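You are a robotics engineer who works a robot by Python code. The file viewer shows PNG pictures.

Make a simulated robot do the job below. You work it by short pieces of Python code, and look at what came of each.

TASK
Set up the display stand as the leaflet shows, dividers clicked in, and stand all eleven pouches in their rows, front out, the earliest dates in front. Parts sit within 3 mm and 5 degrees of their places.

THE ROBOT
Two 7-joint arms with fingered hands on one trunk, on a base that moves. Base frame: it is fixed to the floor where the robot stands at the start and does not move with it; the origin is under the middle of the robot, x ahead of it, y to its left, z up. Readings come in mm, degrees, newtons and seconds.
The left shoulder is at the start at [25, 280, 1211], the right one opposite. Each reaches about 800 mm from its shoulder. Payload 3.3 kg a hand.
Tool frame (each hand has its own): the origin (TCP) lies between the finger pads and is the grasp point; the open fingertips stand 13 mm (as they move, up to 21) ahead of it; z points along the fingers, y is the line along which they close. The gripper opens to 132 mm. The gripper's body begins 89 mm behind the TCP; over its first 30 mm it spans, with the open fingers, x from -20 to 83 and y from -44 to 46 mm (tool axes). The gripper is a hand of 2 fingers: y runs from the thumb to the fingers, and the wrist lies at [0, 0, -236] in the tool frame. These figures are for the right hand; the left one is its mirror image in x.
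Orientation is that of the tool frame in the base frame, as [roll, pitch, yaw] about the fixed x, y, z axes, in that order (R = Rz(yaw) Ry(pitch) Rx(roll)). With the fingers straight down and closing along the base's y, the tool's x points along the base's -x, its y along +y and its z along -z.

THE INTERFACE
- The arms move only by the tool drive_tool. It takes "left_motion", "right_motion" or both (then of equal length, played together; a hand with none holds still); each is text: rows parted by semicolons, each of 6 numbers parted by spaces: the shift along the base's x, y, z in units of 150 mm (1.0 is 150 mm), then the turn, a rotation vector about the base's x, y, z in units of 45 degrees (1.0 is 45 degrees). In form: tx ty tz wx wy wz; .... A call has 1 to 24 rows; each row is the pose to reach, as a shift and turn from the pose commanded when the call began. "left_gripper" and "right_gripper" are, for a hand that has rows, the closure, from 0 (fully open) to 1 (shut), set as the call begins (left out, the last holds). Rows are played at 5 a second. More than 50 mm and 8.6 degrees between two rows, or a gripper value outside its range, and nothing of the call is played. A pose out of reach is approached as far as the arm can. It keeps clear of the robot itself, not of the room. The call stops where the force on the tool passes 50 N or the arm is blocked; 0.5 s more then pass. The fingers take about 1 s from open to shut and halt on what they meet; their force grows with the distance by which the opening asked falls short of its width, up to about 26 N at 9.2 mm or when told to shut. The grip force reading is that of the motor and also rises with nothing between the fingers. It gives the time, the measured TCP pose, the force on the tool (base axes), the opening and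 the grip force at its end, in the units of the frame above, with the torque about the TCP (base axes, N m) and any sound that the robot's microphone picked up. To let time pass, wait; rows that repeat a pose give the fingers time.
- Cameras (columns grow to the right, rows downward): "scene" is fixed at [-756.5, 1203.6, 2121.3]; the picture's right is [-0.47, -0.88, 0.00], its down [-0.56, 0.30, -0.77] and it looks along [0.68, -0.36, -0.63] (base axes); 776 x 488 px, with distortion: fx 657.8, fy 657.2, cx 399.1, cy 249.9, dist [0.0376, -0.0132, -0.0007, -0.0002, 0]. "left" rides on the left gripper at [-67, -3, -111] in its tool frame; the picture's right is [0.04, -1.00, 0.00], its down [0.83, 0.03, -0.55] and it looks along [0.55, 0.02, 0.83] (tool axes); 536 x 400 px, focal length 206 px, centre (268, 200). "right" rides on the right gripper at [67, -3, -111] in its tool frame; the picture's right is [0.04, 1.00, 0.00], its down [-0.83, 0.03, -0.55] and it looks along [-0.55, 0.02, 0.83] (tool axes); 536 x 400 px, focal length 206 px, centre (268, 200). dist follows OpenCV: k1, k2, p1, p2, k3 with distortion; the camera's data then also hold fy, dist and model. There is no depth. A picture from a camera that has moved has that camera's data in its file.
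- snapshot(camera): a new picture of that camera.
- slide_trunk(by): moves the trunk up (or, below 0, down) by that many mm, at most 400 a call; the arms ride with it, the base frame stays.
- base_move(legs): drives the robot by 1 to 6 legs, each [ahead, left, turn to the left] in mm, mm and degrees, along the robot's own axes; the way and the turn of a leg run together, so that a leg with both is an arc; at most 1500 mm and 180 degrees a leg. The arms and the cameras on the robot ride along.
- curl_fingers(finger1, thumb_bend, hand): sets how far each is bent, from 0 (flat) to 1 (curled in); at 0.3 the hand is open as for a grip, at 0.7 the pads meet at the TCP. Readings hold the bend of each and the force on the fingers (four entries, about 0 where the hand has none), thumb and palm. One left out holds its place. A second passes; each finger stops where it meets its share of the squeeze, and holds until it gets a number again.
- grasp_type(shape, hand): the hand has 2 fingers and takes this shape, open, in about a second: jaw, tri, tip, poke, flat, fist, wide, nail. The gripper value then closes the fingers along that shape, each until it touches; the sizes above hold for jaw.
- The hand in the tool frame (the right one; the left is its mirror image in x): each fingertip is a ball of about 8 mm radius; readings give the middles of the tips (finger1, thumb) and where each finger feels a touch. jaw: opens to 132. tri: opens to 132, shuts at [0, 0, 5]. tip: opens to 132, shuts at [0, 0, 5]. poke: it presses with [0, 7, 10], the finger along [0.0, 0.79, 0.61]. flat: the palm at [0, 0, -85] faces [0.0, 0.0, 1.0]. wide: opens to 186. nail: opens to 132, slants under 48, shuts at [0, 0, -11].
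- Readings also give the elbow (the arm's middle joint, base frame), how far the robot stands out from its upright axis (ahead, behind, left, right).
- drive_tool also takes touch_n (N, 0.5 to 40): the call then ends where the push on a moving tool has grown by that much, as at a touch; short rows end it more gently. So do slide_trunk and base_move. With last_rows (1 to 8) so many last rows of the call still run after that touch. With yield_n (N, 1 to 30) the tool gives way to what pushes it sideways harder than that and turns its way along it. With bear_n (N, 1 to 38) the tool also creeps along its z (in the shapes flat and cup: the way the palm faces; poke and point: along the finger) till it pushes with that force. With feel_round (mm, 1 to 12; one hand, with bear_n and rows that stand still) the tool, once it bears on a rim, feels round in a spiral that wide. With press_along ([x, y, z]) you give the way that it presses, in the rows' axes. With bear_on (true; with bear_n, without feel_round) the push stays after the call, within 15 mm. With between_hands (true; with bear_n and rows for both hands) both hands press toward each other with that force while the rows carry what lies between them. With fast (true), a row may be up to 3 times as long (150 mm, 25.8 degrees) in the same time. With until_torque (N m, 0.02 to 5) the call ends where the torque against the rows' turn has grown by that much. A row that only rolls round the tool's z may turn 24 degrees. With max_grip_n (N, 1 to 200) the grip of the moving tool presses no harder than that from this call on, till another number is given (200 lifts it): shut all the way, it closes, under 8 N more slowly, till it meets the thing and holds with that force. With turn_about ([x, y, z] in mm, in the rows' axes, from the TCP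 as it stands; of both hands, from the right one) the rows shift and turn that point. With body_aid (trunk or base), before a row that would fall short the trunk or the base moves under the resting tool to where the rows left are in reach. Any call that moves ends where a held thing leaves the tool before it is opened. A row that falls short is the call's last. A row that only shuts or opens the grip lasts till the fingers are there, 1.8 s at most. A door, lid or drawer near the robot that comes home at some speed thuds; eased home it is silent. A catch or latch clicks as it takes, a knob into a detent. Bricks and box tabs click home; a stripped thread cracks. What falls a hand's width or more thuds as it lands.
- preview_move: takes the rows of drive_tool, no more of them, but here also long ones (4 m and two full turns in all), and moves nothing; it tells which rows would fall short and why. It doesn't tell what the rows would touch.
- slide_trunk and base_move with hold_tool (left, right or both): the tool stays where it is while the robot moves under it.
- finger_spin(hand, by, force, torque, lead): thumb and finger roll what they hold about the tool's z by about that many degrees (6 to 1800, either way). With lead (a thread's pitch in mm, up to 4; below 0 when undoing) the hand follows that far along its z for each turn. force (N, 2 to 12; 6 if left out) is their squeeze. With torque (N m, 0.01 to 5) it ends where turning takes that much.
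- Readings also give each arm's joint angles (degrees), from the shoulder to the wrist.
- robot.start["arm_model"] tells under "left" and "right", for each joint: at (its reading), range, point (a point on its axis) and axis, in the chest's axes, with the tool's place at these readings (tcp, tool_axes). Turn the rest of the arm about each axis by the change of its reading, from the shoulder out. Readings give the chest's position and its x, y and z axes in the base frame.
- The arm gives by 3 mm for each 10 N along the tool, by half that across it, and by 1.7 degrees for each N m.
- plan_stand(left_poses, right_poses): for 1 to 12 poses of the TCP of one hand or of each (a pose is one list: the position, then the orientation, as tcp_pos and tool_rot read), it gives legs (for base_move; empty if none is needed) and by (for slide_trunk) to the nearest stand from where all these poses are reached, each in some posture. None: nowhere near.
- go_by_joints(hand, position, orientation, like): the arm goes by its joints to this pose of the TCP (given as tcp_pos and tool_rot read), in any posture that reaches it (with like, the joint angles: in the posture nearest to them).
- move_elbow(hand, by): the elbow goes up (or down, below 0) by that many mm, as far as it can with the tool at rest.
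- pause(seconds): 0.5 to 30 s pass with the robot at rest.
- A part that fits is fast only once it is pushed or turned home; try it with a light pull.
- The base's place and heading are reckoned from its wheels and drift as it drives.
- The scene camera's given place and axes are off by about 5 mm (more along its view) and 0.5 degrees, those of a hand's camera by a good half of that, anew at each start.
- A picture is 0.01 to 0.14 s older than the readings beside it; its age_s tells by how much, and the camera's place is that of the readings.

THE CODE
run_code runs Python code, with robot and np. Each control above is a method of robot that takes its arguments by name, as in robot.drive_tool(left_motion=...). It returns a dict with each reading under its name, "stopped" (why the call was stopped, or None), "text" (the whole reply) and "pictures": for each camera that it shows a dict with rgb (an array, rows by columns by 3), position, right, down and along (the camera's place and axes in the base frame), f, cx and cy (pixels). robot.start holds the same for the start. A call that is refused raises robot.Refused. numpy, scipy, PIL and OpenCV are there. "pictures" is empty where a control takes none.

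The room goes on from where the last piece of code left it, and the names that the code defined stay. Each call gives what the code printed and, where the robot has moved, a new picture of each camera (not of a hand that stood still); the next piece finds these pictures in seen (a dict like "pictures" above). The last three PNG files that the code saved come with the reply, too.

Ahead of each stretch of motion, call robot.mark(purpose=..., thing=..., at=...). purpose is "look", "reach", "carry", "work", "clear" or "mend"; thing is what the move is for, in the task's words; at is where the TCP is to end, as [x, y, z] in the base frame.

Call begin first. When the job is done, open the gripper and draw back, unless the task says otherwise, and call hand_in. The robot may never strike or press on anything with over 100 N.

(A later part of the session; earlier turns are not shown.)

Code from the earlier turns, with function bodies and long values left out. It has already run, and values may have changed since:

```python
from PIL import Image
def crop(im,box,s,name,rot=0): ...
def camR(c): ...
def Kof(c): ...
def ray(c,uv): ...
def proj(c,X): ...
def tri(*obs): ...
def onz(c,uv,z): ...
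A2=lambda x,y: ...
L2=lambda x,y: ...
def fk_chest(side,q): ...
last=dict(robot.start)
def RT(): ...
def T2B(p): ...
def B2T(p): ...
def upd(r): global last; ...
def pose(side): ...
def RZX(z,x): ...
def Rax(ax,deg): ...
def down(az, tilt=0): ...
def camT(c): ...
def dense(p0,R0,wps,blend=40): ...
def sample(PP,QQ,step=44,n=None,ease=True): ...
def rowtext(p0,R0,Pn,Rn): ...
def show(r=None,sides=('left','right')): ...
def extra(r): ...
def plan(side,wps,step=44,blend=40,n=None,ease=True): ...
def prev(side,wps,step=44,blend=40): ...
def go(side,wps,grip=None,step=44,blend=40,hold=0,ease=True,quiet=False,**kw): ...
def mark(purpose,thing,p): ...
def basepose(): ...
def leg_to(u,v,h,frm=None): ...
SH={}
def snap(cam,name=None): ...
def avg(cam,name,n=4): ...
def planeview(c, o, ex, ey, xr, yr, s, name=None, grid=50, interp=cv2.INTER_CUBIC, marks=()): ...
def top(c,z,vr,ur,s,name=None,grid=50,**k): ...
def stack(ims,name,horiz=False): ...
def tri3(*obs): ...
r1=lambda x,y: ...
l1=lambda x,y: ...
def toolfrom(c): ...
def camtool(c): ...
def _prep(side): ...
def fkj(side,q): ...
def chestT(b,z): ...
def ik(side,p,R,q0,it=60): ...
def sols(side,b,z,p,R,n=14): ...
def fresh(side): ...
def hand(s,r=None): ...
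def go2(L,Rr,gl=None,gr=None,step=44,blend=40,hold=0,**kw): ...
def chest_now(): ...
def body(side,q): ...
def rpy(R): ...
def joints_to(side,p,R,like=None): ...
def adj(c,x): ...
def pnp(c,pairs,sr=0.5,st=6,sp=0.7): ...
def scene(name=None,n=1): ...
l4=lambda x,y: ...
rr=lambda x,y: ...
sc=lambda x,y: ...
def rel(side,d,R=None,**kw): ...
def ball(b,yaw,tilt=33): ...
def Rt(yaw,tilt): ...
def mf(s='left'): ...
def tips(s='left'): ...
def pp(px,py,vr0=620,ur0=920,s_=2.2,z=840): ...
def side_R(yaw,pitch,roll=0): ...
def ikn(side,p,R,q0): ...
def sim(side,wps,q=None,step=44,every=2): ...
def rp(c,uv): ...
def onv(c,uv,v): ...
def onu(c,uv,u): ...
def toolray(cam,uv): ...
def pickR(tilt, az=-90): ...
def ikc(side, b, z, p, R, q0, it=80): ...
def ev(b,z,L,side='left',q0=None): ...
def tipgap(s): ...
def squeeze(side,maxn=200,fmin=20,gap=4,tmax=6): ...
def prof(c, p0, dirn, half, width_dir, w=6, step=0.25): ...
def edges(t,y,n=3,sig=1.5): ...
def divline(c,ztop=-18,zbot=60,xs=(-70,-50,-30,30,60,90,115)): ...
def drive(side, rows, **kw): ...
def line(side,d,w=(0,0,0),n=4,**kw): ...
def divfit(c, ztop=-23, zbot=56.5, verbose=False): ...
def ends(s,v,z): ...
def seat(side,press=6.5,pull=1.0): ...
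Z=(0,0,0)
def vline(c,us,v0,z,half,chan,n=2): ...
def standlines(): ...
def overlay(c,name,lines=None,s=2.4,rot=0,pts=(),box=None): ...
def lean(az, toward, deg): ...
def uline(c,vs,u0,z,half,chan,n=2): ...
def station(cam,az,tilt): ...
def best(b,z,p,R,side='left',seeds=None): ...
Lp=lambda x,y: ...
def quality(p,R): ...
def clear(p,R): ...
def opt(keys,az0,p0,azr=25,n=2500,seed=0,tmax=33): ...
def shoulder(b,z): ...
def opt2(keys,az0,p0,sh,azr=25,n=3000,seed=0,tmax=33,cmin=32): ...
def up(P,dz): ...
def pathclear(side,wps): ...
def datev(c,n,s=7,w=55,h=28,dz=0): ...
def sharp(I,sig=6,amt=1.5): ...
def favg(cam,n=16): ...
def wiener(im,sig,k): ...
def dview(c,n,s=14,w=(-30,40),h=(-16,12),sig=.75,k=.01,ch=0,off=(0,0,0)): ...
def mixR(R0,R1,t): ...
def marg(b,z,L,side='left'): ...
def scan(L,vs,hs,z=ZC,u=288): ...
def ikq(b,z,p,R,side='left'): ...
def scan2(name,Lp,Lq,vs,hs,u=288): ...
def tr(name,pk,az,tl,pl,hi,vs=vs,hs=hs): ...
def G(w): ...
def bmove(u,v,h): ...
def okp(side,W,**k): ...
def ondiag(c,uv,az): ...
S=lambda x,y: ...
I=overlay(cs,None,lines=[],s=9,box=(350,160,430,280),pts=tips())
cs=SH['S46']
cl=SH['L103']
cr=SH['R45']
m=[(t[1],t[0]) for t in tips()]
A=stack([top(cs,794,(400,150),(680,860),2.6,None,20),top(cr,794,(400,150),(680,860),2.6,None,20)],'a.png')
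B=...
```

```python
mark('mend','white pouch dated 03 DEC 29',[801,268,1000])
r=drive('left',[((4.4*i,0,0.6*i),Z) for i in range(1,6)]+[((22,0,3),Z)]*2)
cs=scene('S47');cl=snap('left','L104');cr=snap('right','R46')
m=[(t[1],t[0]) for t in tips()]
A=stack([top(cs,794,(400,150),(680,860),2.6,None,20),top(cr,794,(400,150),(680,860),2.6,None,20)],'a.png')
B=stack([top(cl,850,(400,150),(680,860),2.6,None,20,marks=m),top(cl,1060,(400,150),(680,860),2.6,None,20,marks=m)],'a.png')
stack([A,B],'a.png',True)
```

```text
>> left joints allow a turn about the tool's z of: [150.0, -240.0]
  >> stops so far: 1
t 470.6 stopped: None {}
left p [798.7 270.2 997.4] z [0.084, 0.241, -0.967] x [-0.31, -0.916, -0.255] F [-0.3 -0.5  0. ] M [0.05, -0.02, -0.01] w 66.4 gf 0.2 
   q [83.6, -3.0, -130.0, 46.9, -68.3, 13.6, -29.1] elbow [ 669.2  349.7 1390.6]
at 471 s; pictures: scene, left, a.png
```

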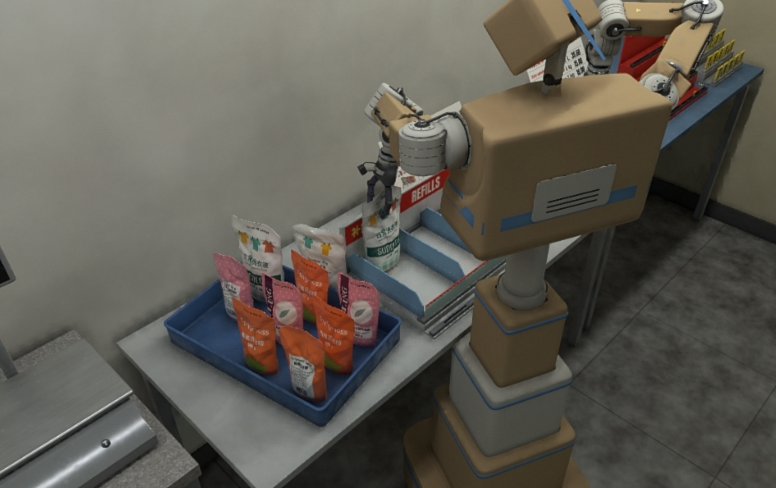

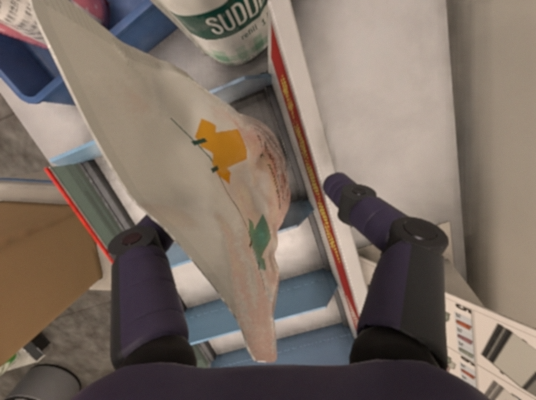

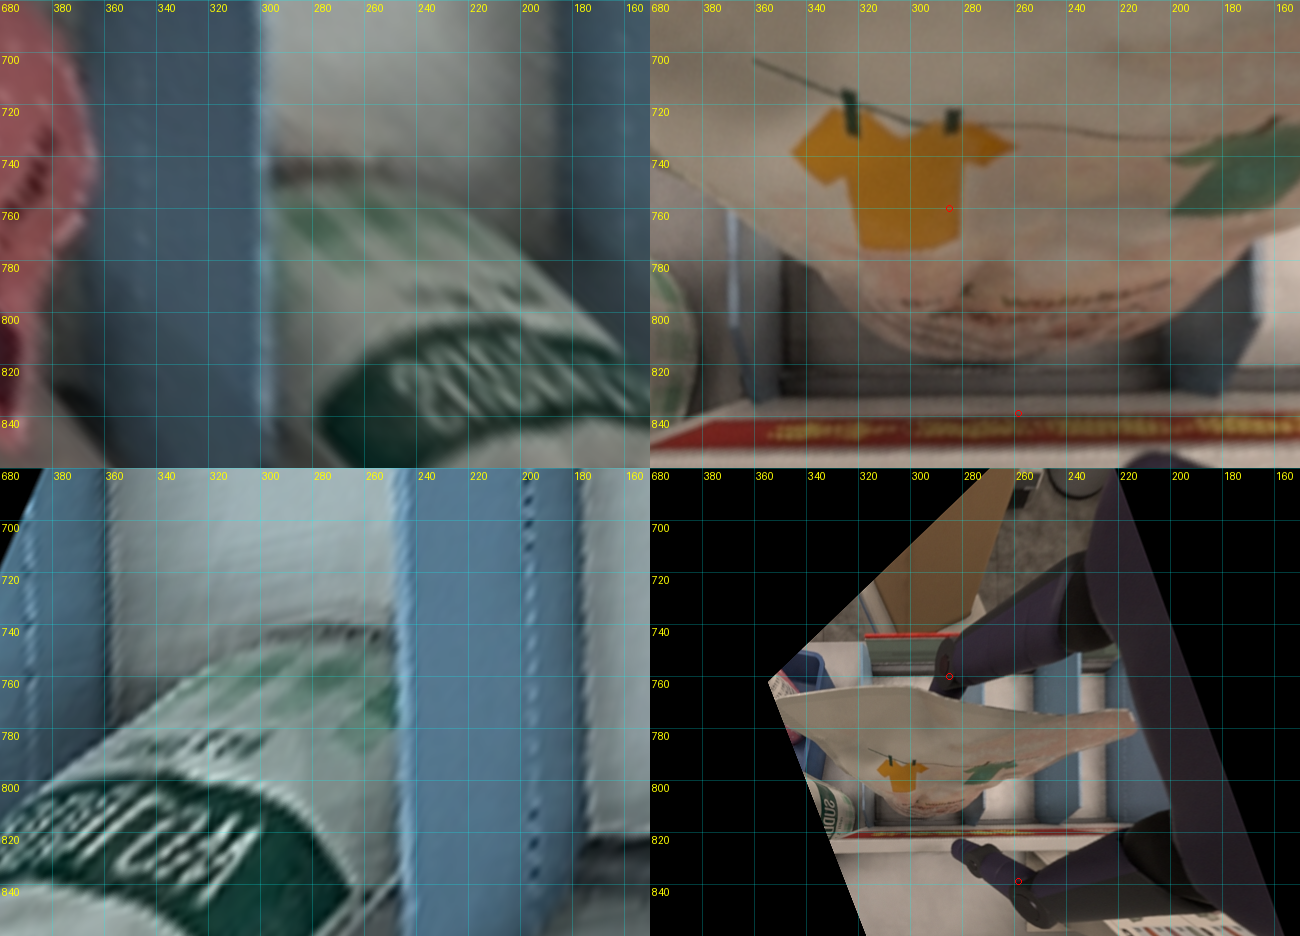

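```python
mark('clear','white pouch dated 03 DEC 29',[790,270,1045])
r=drive('left',[((-1.4*i,0,8*i),Z) for i in range(1,7)]+[((-8.4,0,48),Z)]*3)
cs=scene('S48');cl=snap('left','L105');cr=snap('right','R47')
m=[(t[1],t[0]) for t in tips()]
A=stack([top(cs,794,(400,150),(680,860),2.6,None,20),top(cr,794,(400,150),(680,860),2.6,None,20)],'a.png')
B=stack([top(cl,850,(400,150),(680,860),2.6,None,20,marks=m),top(cl,1060,(400,150),(680,860),2.6,None,20,marks=m)],'a.png')
stack([A,B],'a.png',True)
```

```text
>> left joints allow a turn about the tool's z of: [160.0, -200.0]
  >> stops so far: 1
t 472.5 stopped: None {}
left p [ 791.   269.9 1045.5] z [0.083, 0.24, -0.967] x [-0.309, -0.917, -0.254] F [0.2 0.8 0.9] M [-0.04, 0.03, 0.0] w 66.8 gf 0.0 
   q [90.8, 1.6, -124.4, 59.7, -73.6, 11.1, -24.8] elbow [ 684.9  368.7 1429.2]
at 473 s; pictures: scene, left, a.png
```

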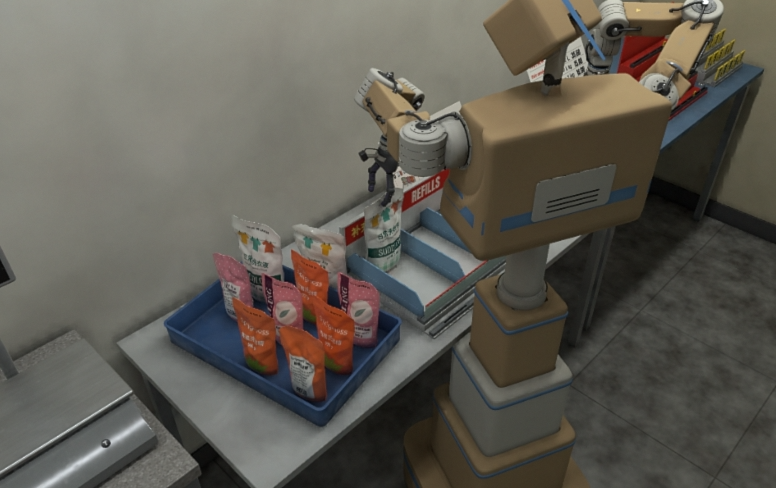

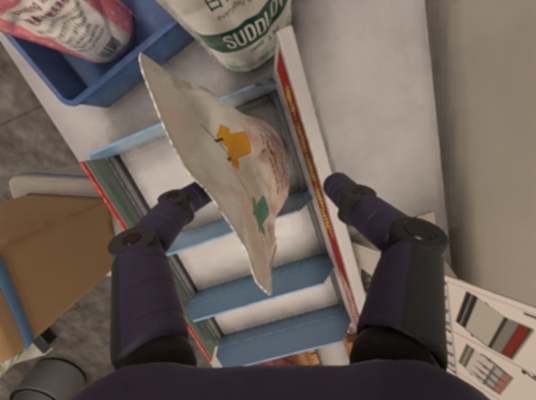

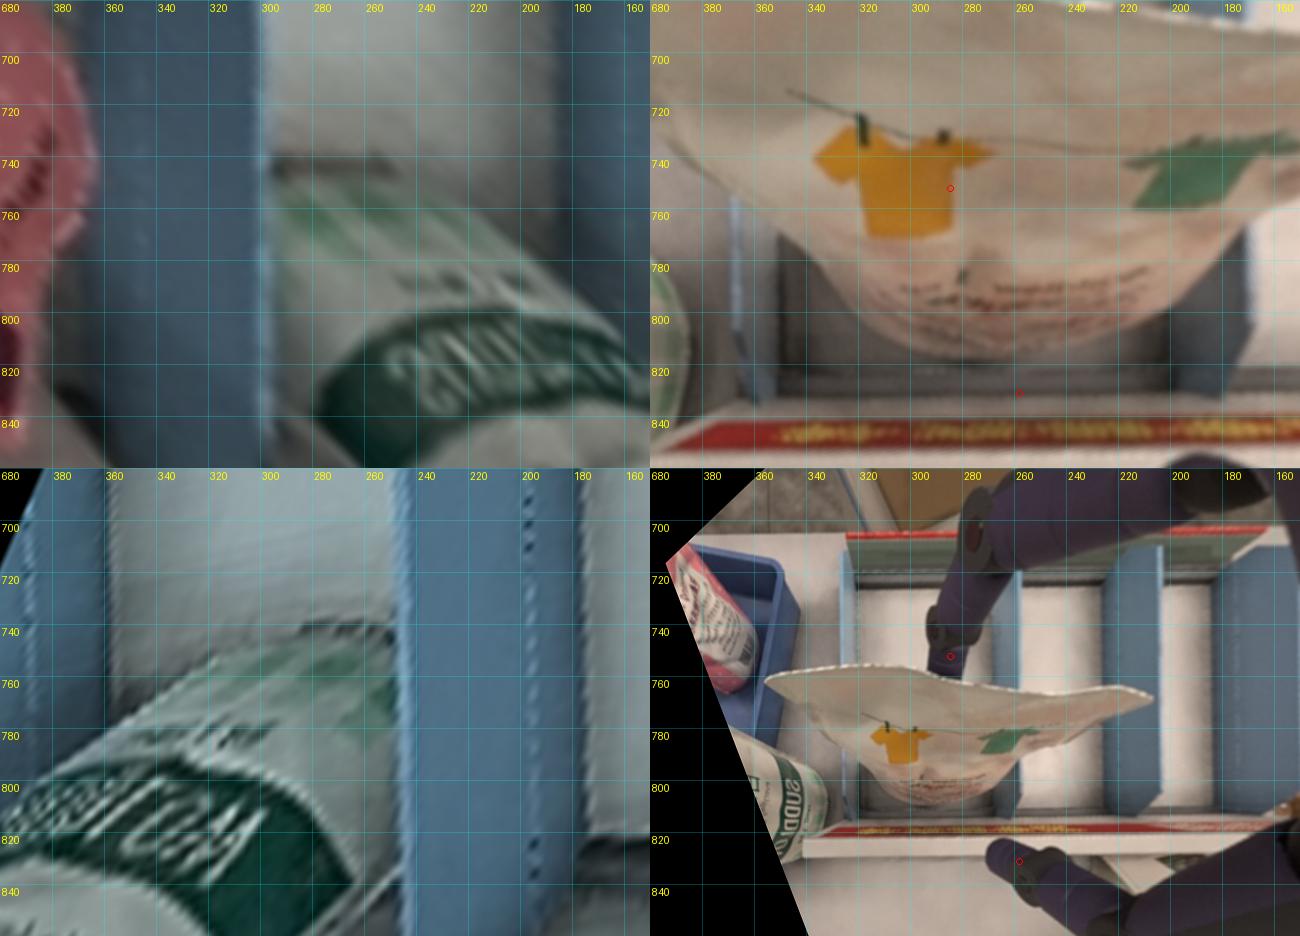

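```python
r=drive('left',[((-4*i,0,0),Z) for i in range(1,7)]+[((-24,0,0),Z)]*4)
cs=scene('S49');cl=snap('left','L106');cr=snap('right','R48')
m=[(t[1],t[0]) for t in tips()]
A=stack([top(cs,794,(400,150),(680,860),2.6,None,20),top(cr,794,(400,150),(680,860),2.6,None,20)],'a.png')
B=stack([top(cl,850,(400,150),(680,860),2.6,None,20,marks=m),top(cl,1060,(400,150),(680,860),2.6,None,20,marks=m)],'a.png')
stack([A,B],'a.png',True)
```

```text
>> left joints allow a turn about the tool's z of: [160.0, -190.0]
  >> stops so far: 1
t 474.6 stopped: None {}
left p [ 768.   270.4 1045. ] z [0.083, 0.24, -0.967] x [-0.309, -0.917, -0.254] F [ 0.4 -0.5 -0.3] M [0.02, -0.01, -0.02] w 66.8 gf 0.2 
   q [91.2, 3.5, -121.5, 68.4, -74.9, 7.4, -18.7] elbow [ 688.4  375.8 1433. ]
at 475 s; pictures: scene, left, a.png
```

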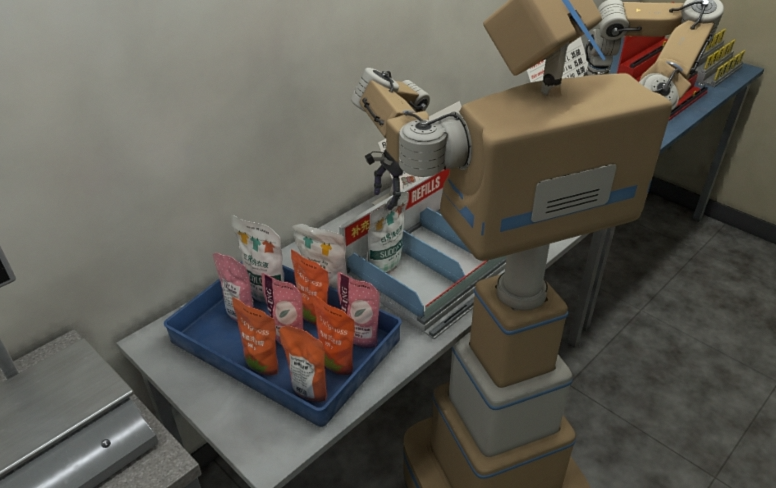

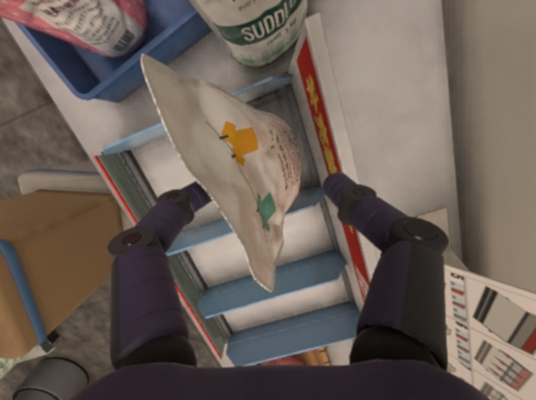

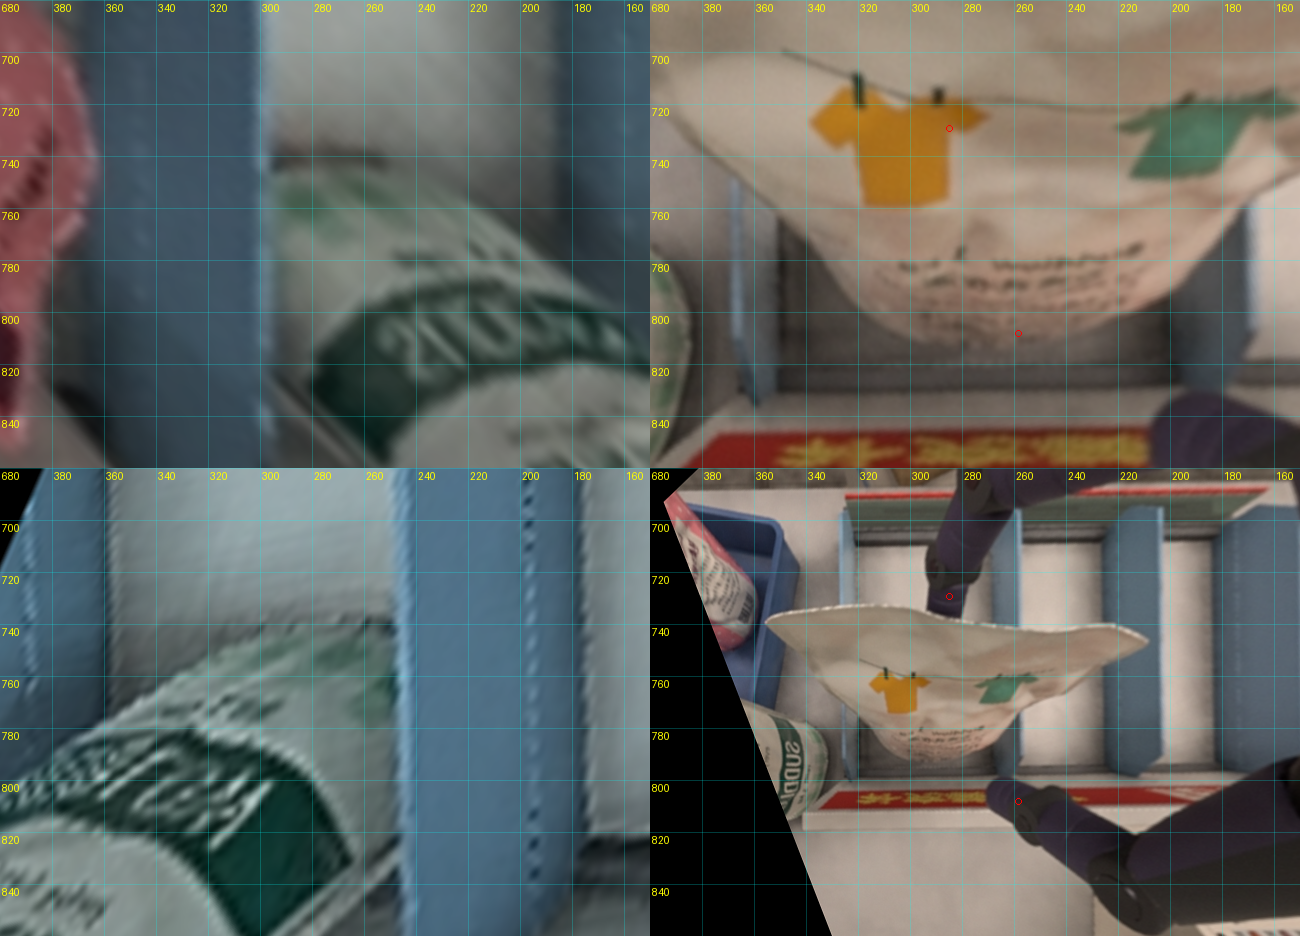

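```python
def look4(tag,vr=(400,150),ur=(680,860),zt=1060,s=2.6):
    cs=scene('S'+tag);cl=snap('left','L'+tag);cr=snap('right','R'+tag)
    m=[(t[1],t[0]) for t in tips()]
    A=stack([top(cs,794,vr,ur,s,None,20),top(cr,794,vr,ur,s,None,20)],'a.png')
    B=stack([top(cl,850,vr,ur,s,None,20,marks=m),top(cl,zt,vr,ur,s,None,20,marks=m)],'a.png')
    stack([A,B],'a.png',True)
r=drive('left',[((-3.5*i,0,-0.5*i),Z) for i in range(1,6)]+[((-17.5,0,-2.5),Z)]*5)
look4('110')
```

```text
>> left joints allow a turn about the tool's z of: [170.0, -190.0]
  >> stops so far: 1
t 477.5 stopped: None {}
left p [ 750.9  270.  1043. ] z [0.085, 0.243, -0.966] x [-0.311, -0.915, -0.257] F [ 0.2 -0.7 -0.1] M [0.02, -0.01, -0.01] w 66.0 gf 0.0 
   q [92.3, 3.0, -123.6, 73.9, -72.7, 7.6, -13.0] elbow [ 688.7  374.1 1435.7]
at 478 s; pictures: scene, left, a.png
```

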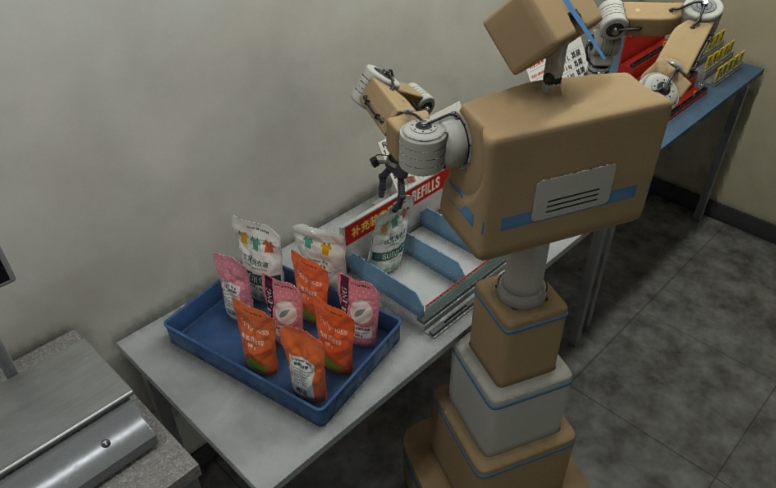

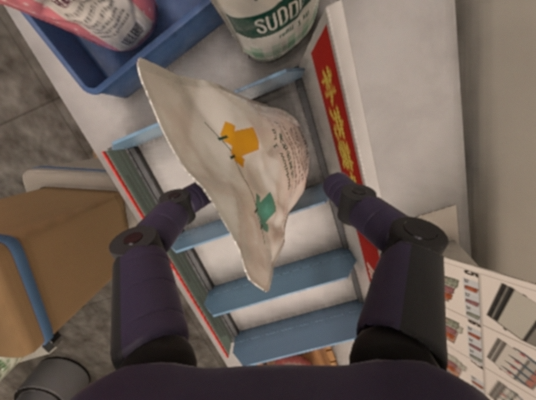

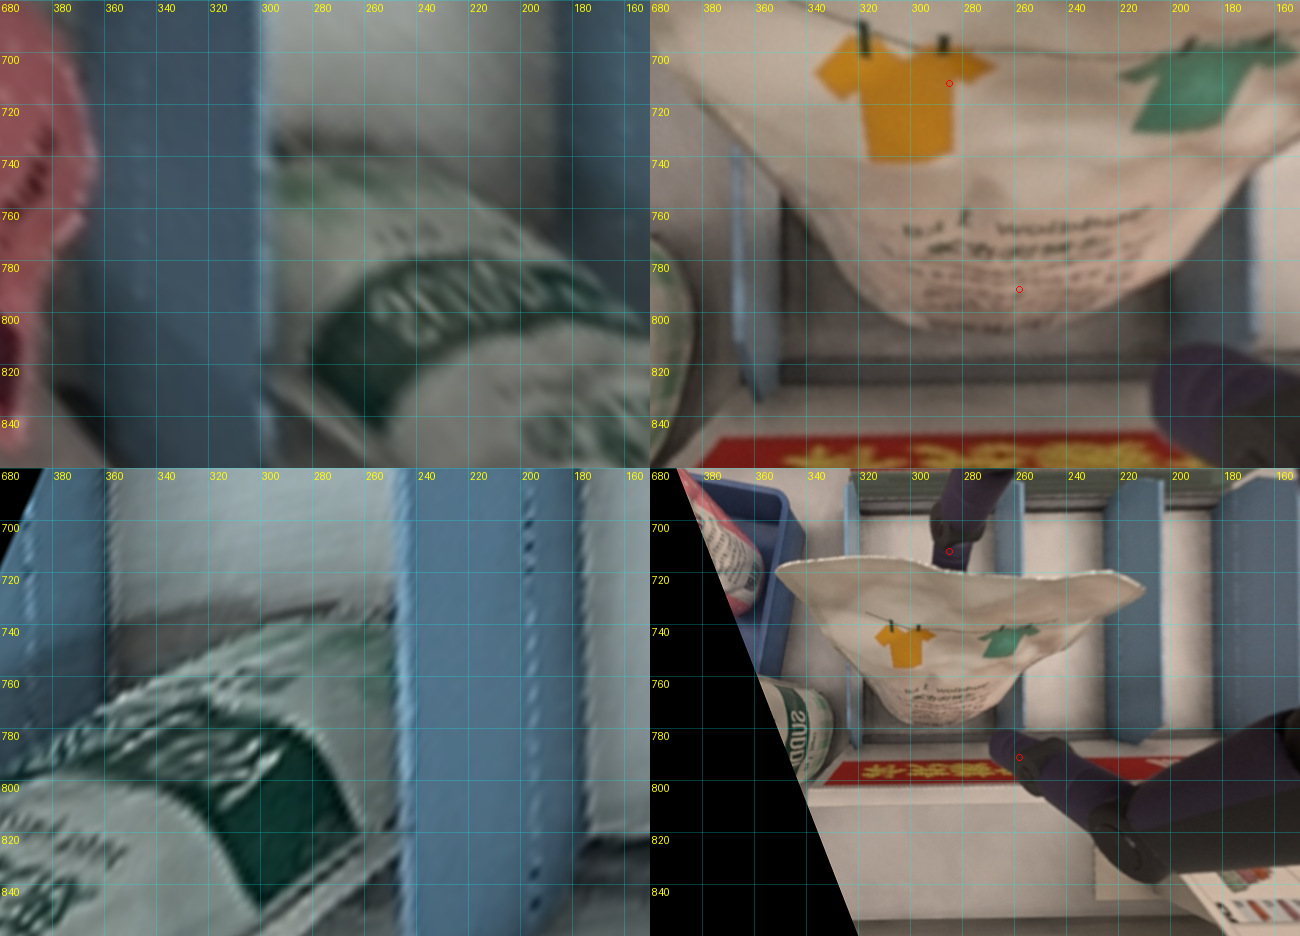

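```python
print(mf('left'))
p,R=pose('left')
W=[(np.array([846,268,1034.]),R)]
mark('mend','white pouch dated 03 DEC 29',W[0][0])
if okp('left',W,step=10):
    r=go('left',W,step=9,hold=4);print(mf('left'))
    look4('111')
```

```text
[-0.4  0.1 -0.4]
11 rows: left hand would fall short: row 11 (row 11: joint 3 at its end (1 is at the shoulder); short by 5.0 mm and 0.0 degrees; another posture of the arm reaches the last pose; with body_aid the robot looks for a place from which the rows are in reach)
left fingertips at the last pose, as now bent (base frame): [[680.0, 518.0, 1030.0], [763.0, 517.0, 1030.0]]
at 478 s; pictures: scene
```

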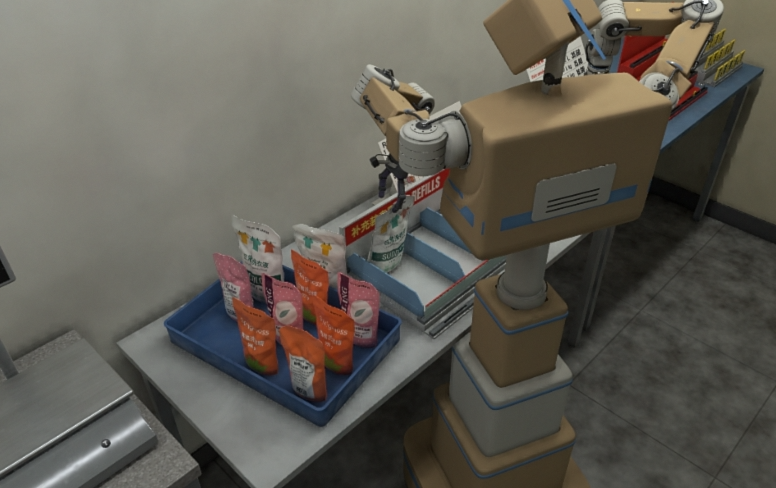

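```python
Rn=Rax([0,1,0],-7)@down(260,10)
W=[(np.array([846,270,1038.]),Rn)]
if okp('left',W,step=10):
    r=go('left',W,step=9,hold=4);print(mf('left'),tips())
    look4('111')
```

```text
11 rows: every row is in reach
left fingertips at the last pose, as now bent (base frame): [[681.0, 513.0, 1029.0], [762.0, 525.0, 1039.0]]
  >> left joints allow a turn about the tool's z of: [160.0, -220.0]
  >> stops so far: 1
t 480.8 stopped: None {}
left p [ 845.7  270.4 1038.4] z [0.145, 0.169, -0.975] x [-0.152, -0.97, -0.191] F [-0.5 -0.7  0.2] M [-0.01, 0.0, -0.02] w 66.3 gf 0.0 
   q [89.2, 2.0, -128.8, 49.6, -66.1, 12.9, -22.8] elbow [ 687.3  370.3 1419.2]
[-0.3  0.   0.4] [array([ 806.1,  278.7, 1029.3]), array([ 887.7,  264.1, 1038.4])]
at 481 s; pictures: scene, left, a.png
```

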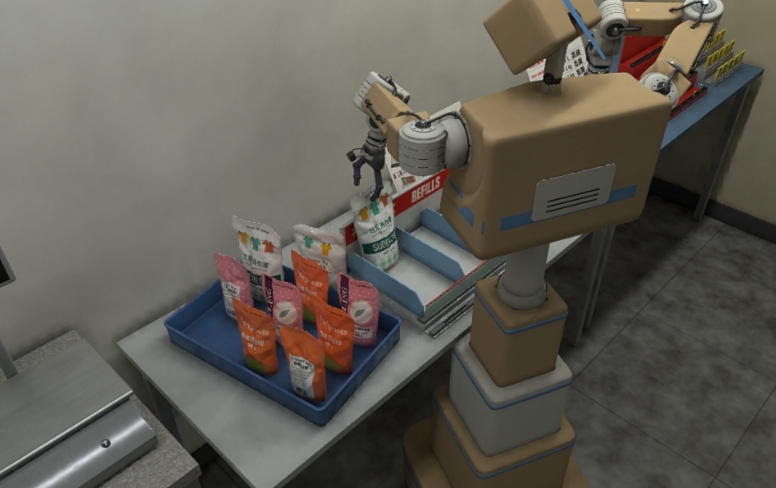

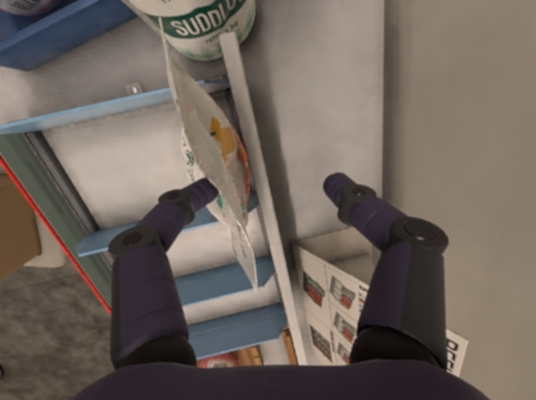

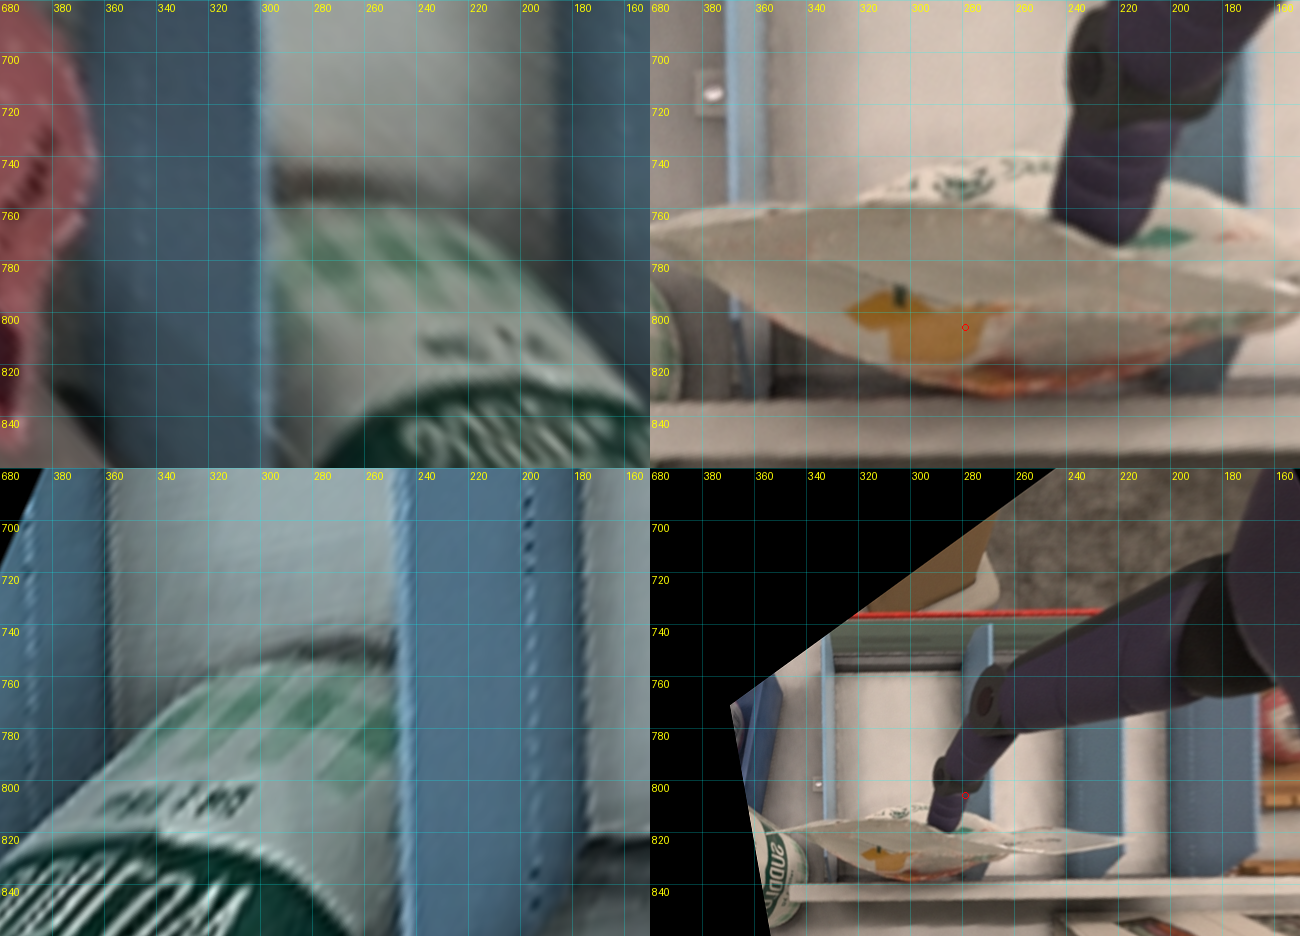

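```python
rows=[((6*i,0,-1*i),(0,-0.9*i,0)) for i in range(1,6)]+[((30,0,-5),(0,-4.5,0))]*3
r=drive('left',rows);print(mf('left'),tips())
look4('112');I1=Image.open('a.png').copy()
rows=[((-6*i,0,1*i),(0,0.5*i,0)) for i in range(1,10)]+[((-54,0,9),(0,4.5,0))]*4
r=drive('left',rows);print(mf('left'),tips())
look4('113');I1.save('b.png')
```

```text
>> left joints allow a turn about the tool's z of: [160.0, -360.0]
  >> stops so far: 1
t 482.7 stopped: None {}
left p [ 874.6  270.2 1033.7] z [0.222, 0.174, -0.96] x [-0.133, -0.969, -0.206] F [-2.1 -0.8  1. ] M [-0.01, 0.09, 0.04] w 67.7 gf 0.0 
   q [86.2, -0.4, -128.5, 39.7, -66.0, 10.5, -27.7] elbow [ 677.5  359.6 1402. ]
[-2.7 -0.1  0.9] [array([ 835.5,  278.3, 1021.2]), array([ 916.4,  264. , 1037. ])]
  >> left joints allow a turn about the tool's z of: [170.0, -200.0]
  >> stops so far: 1
t 485.4 stopped: None {}
left p [ 821.7  269.6 1043.2] z [0.151, 0.172, -0.973] x [-0.148, -0.97, -0.194] F [-1.  -0.7  0.3] M [-0.0, 0.02, -0.01] w 67.0 gf 0.1 
   q [89.7, 6.3, -120.4, 60.5, -71.2, 3.8, -18.3] elbow [ 696.1  388.9 1423. ]
[-0.2 -0.  -0.1] [array([ 781.8,  277.7, 1033.6]), array([ 863.7,  263.4, 1043.5])]
at 485 s; pictures: scene, left, a.png, b.png
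```

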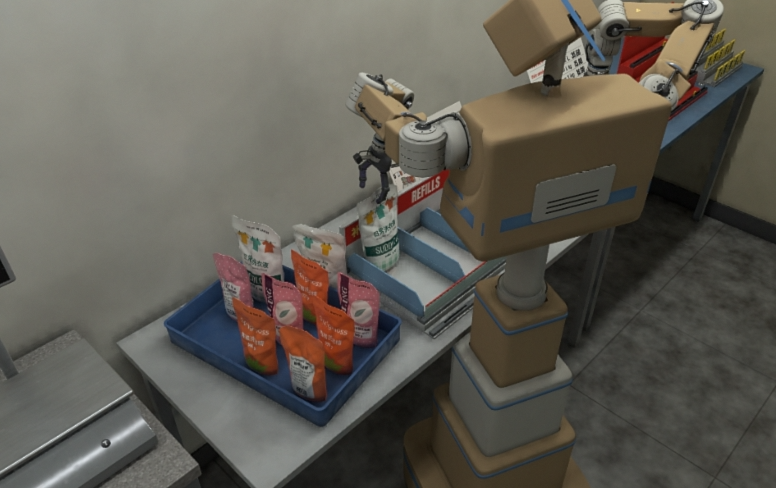

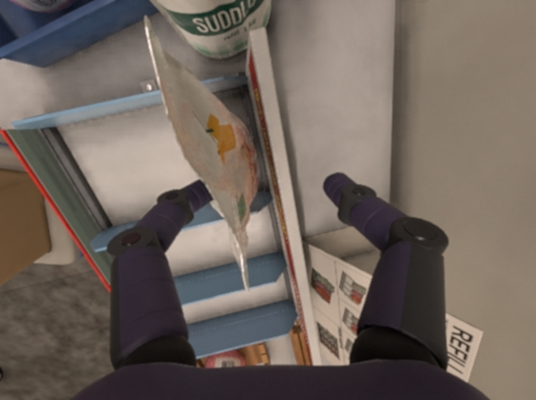

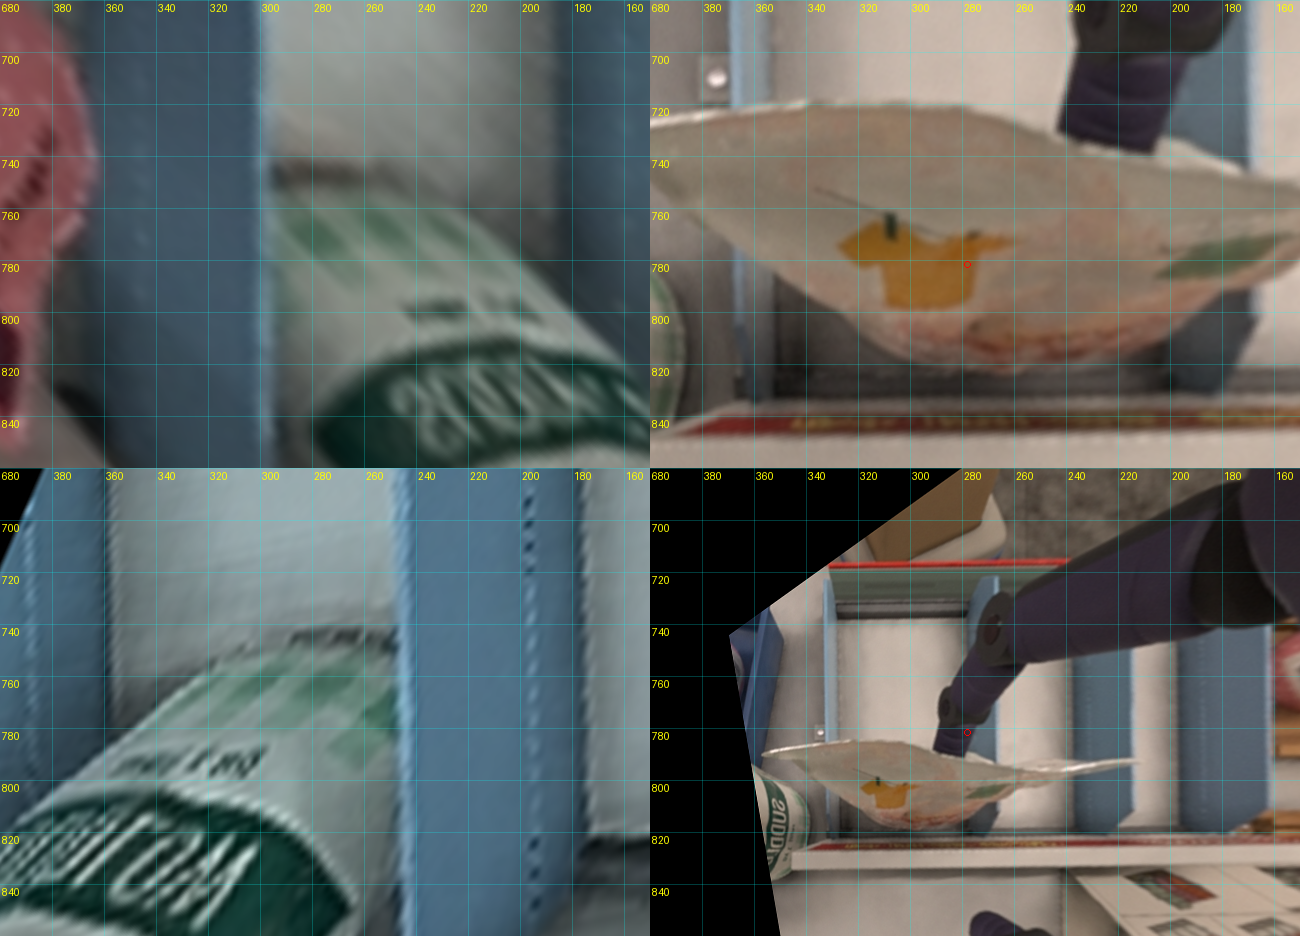

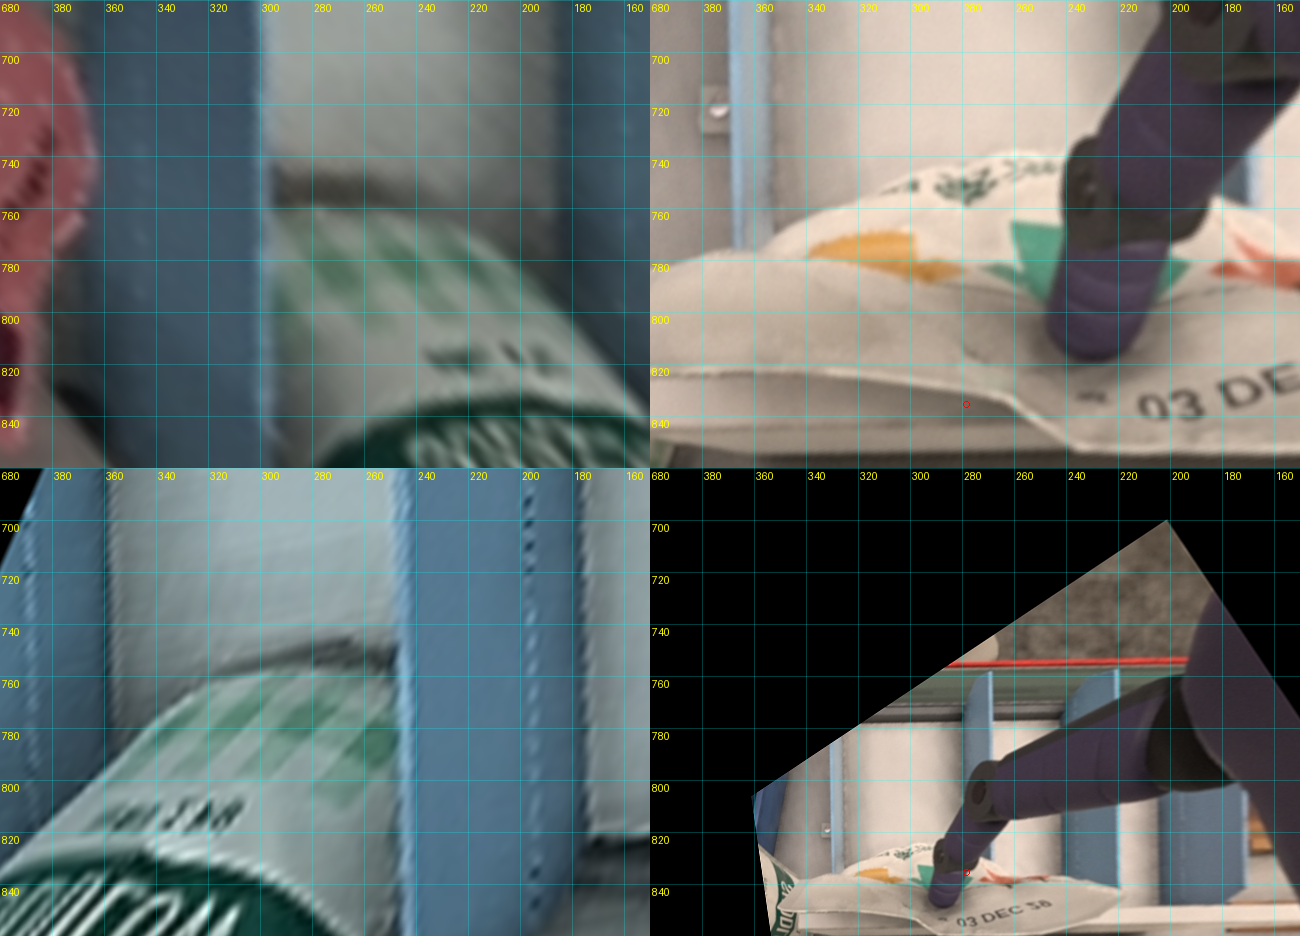

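```python
rows=[((-4*i,0,0),(0,0.7*i,0)) for i in range(1,11)]+[((-40,0,0),(0,7,0))]*7
r=drive('left',rows);print(mf('left'),tips())
look4('114')
cr=avg('right','R114',4);crop(cr['rgb'],(440,140,536,280),8,'b.png')
```

```text
>> left joints allow a turn about the tool's z of: [170.0, -190.0]
  >> stops so far: 1
t 488.9 stopped: None {}
left p [ 782.3  269.2 1042.6] z [0.03, 0.173, -0.985] x [-0.171, -0.97, -0.175] F [0.8 0.4 0.1] M [-0.0, 0.02, 0.0] w 66.5 gf 0.0 
   q [89.4, 7.3, -117.5, 63.8, -74.2, 8.2, -17.8] elbow [ 695.6  393.3 1423.5]
[ 0.   0.2 -0.1] [array([ 742.2,  277.2, 1037.5]), array([ 824. ,  263.1, 1037.7])]
at 489 s; pictures: scene, left, a.png, b.png
```

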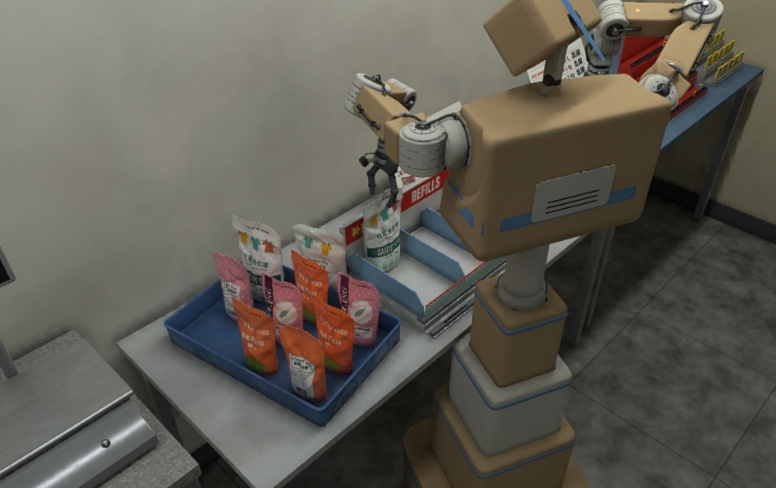

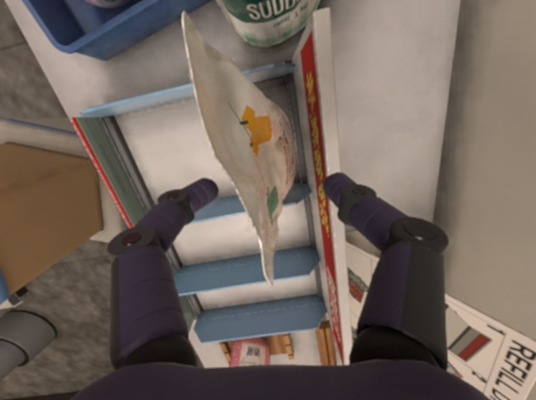

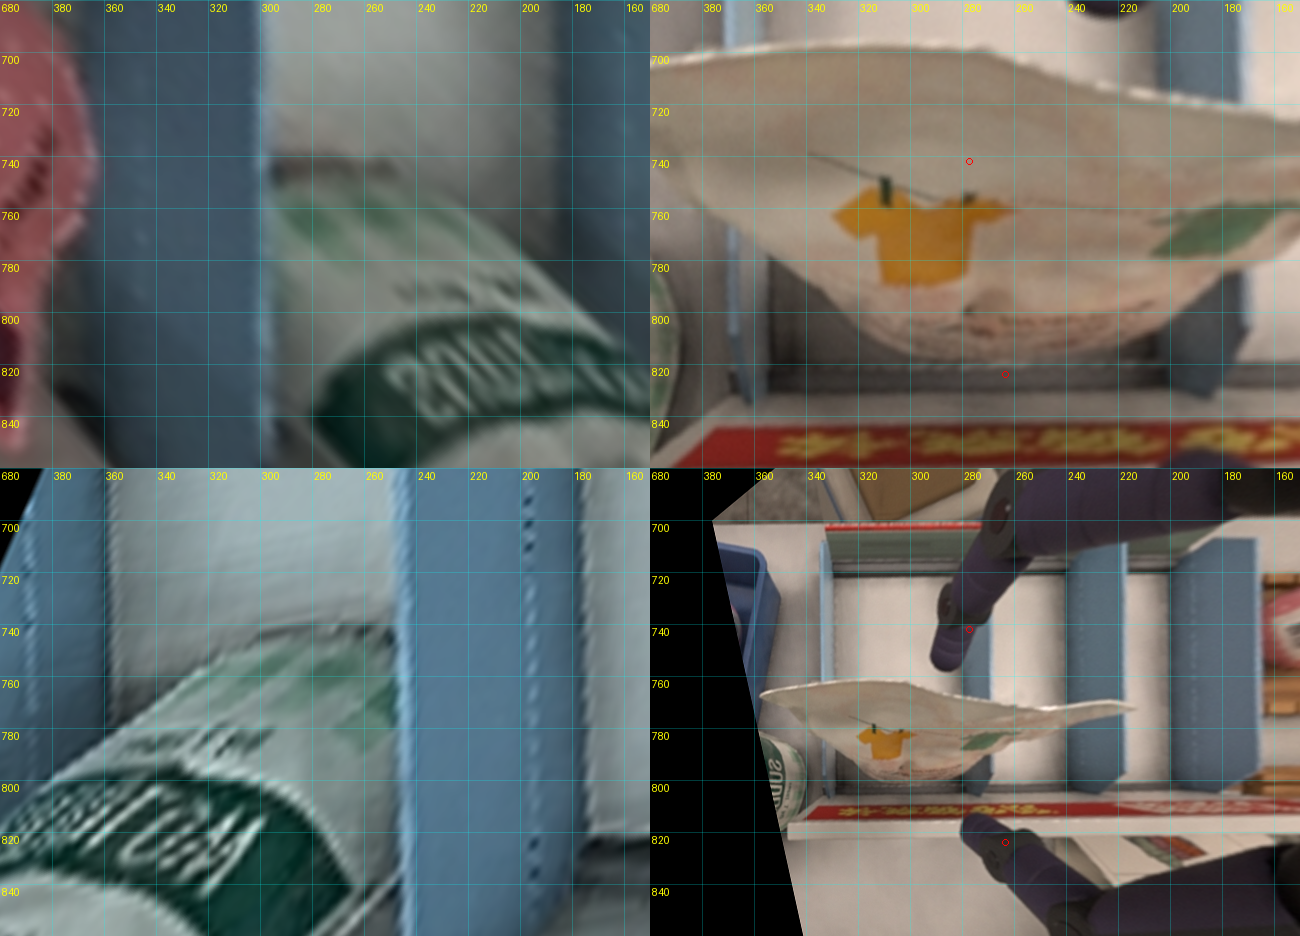

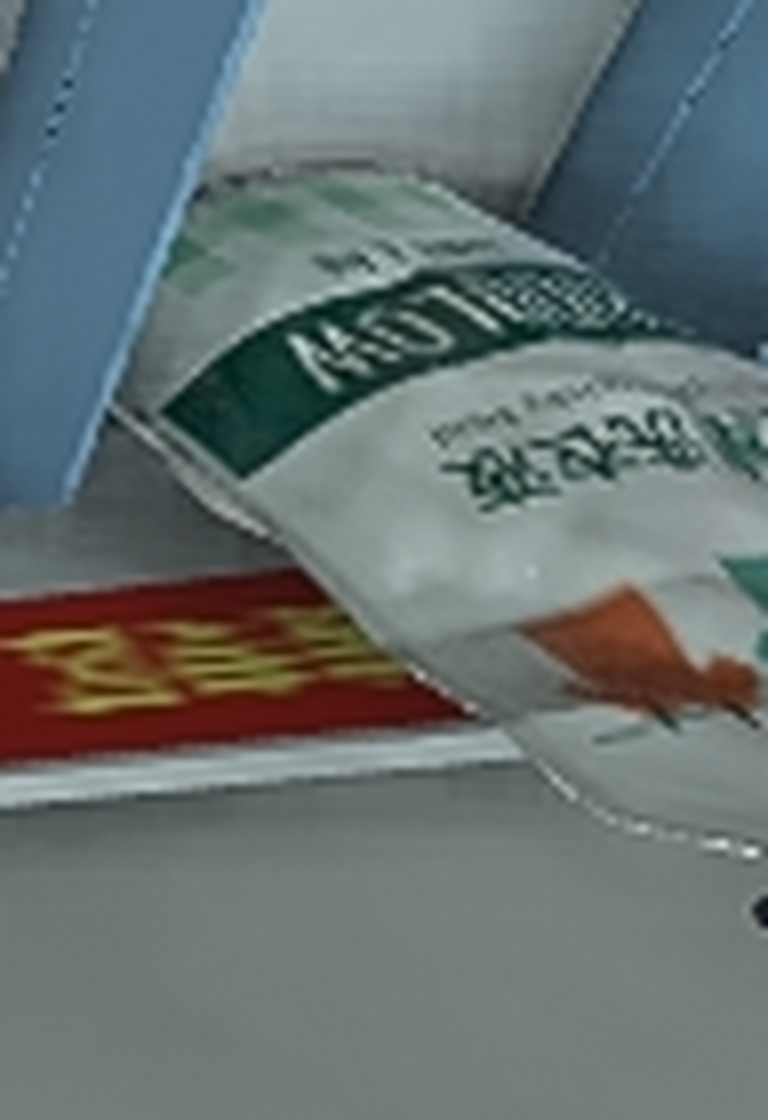

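```python
r=upd(robot.pause(seconds=5));print(mf('left'))
c1=SH['L114'];c2=snap('left','L115')
stack([top(c,1060,(380,180),(720,830),4,None,10) for c in (c1,c2)],'a.png')
```

```text
[-0.1  0.   0.1]
at 494 s; pictures: scene, a.png
```

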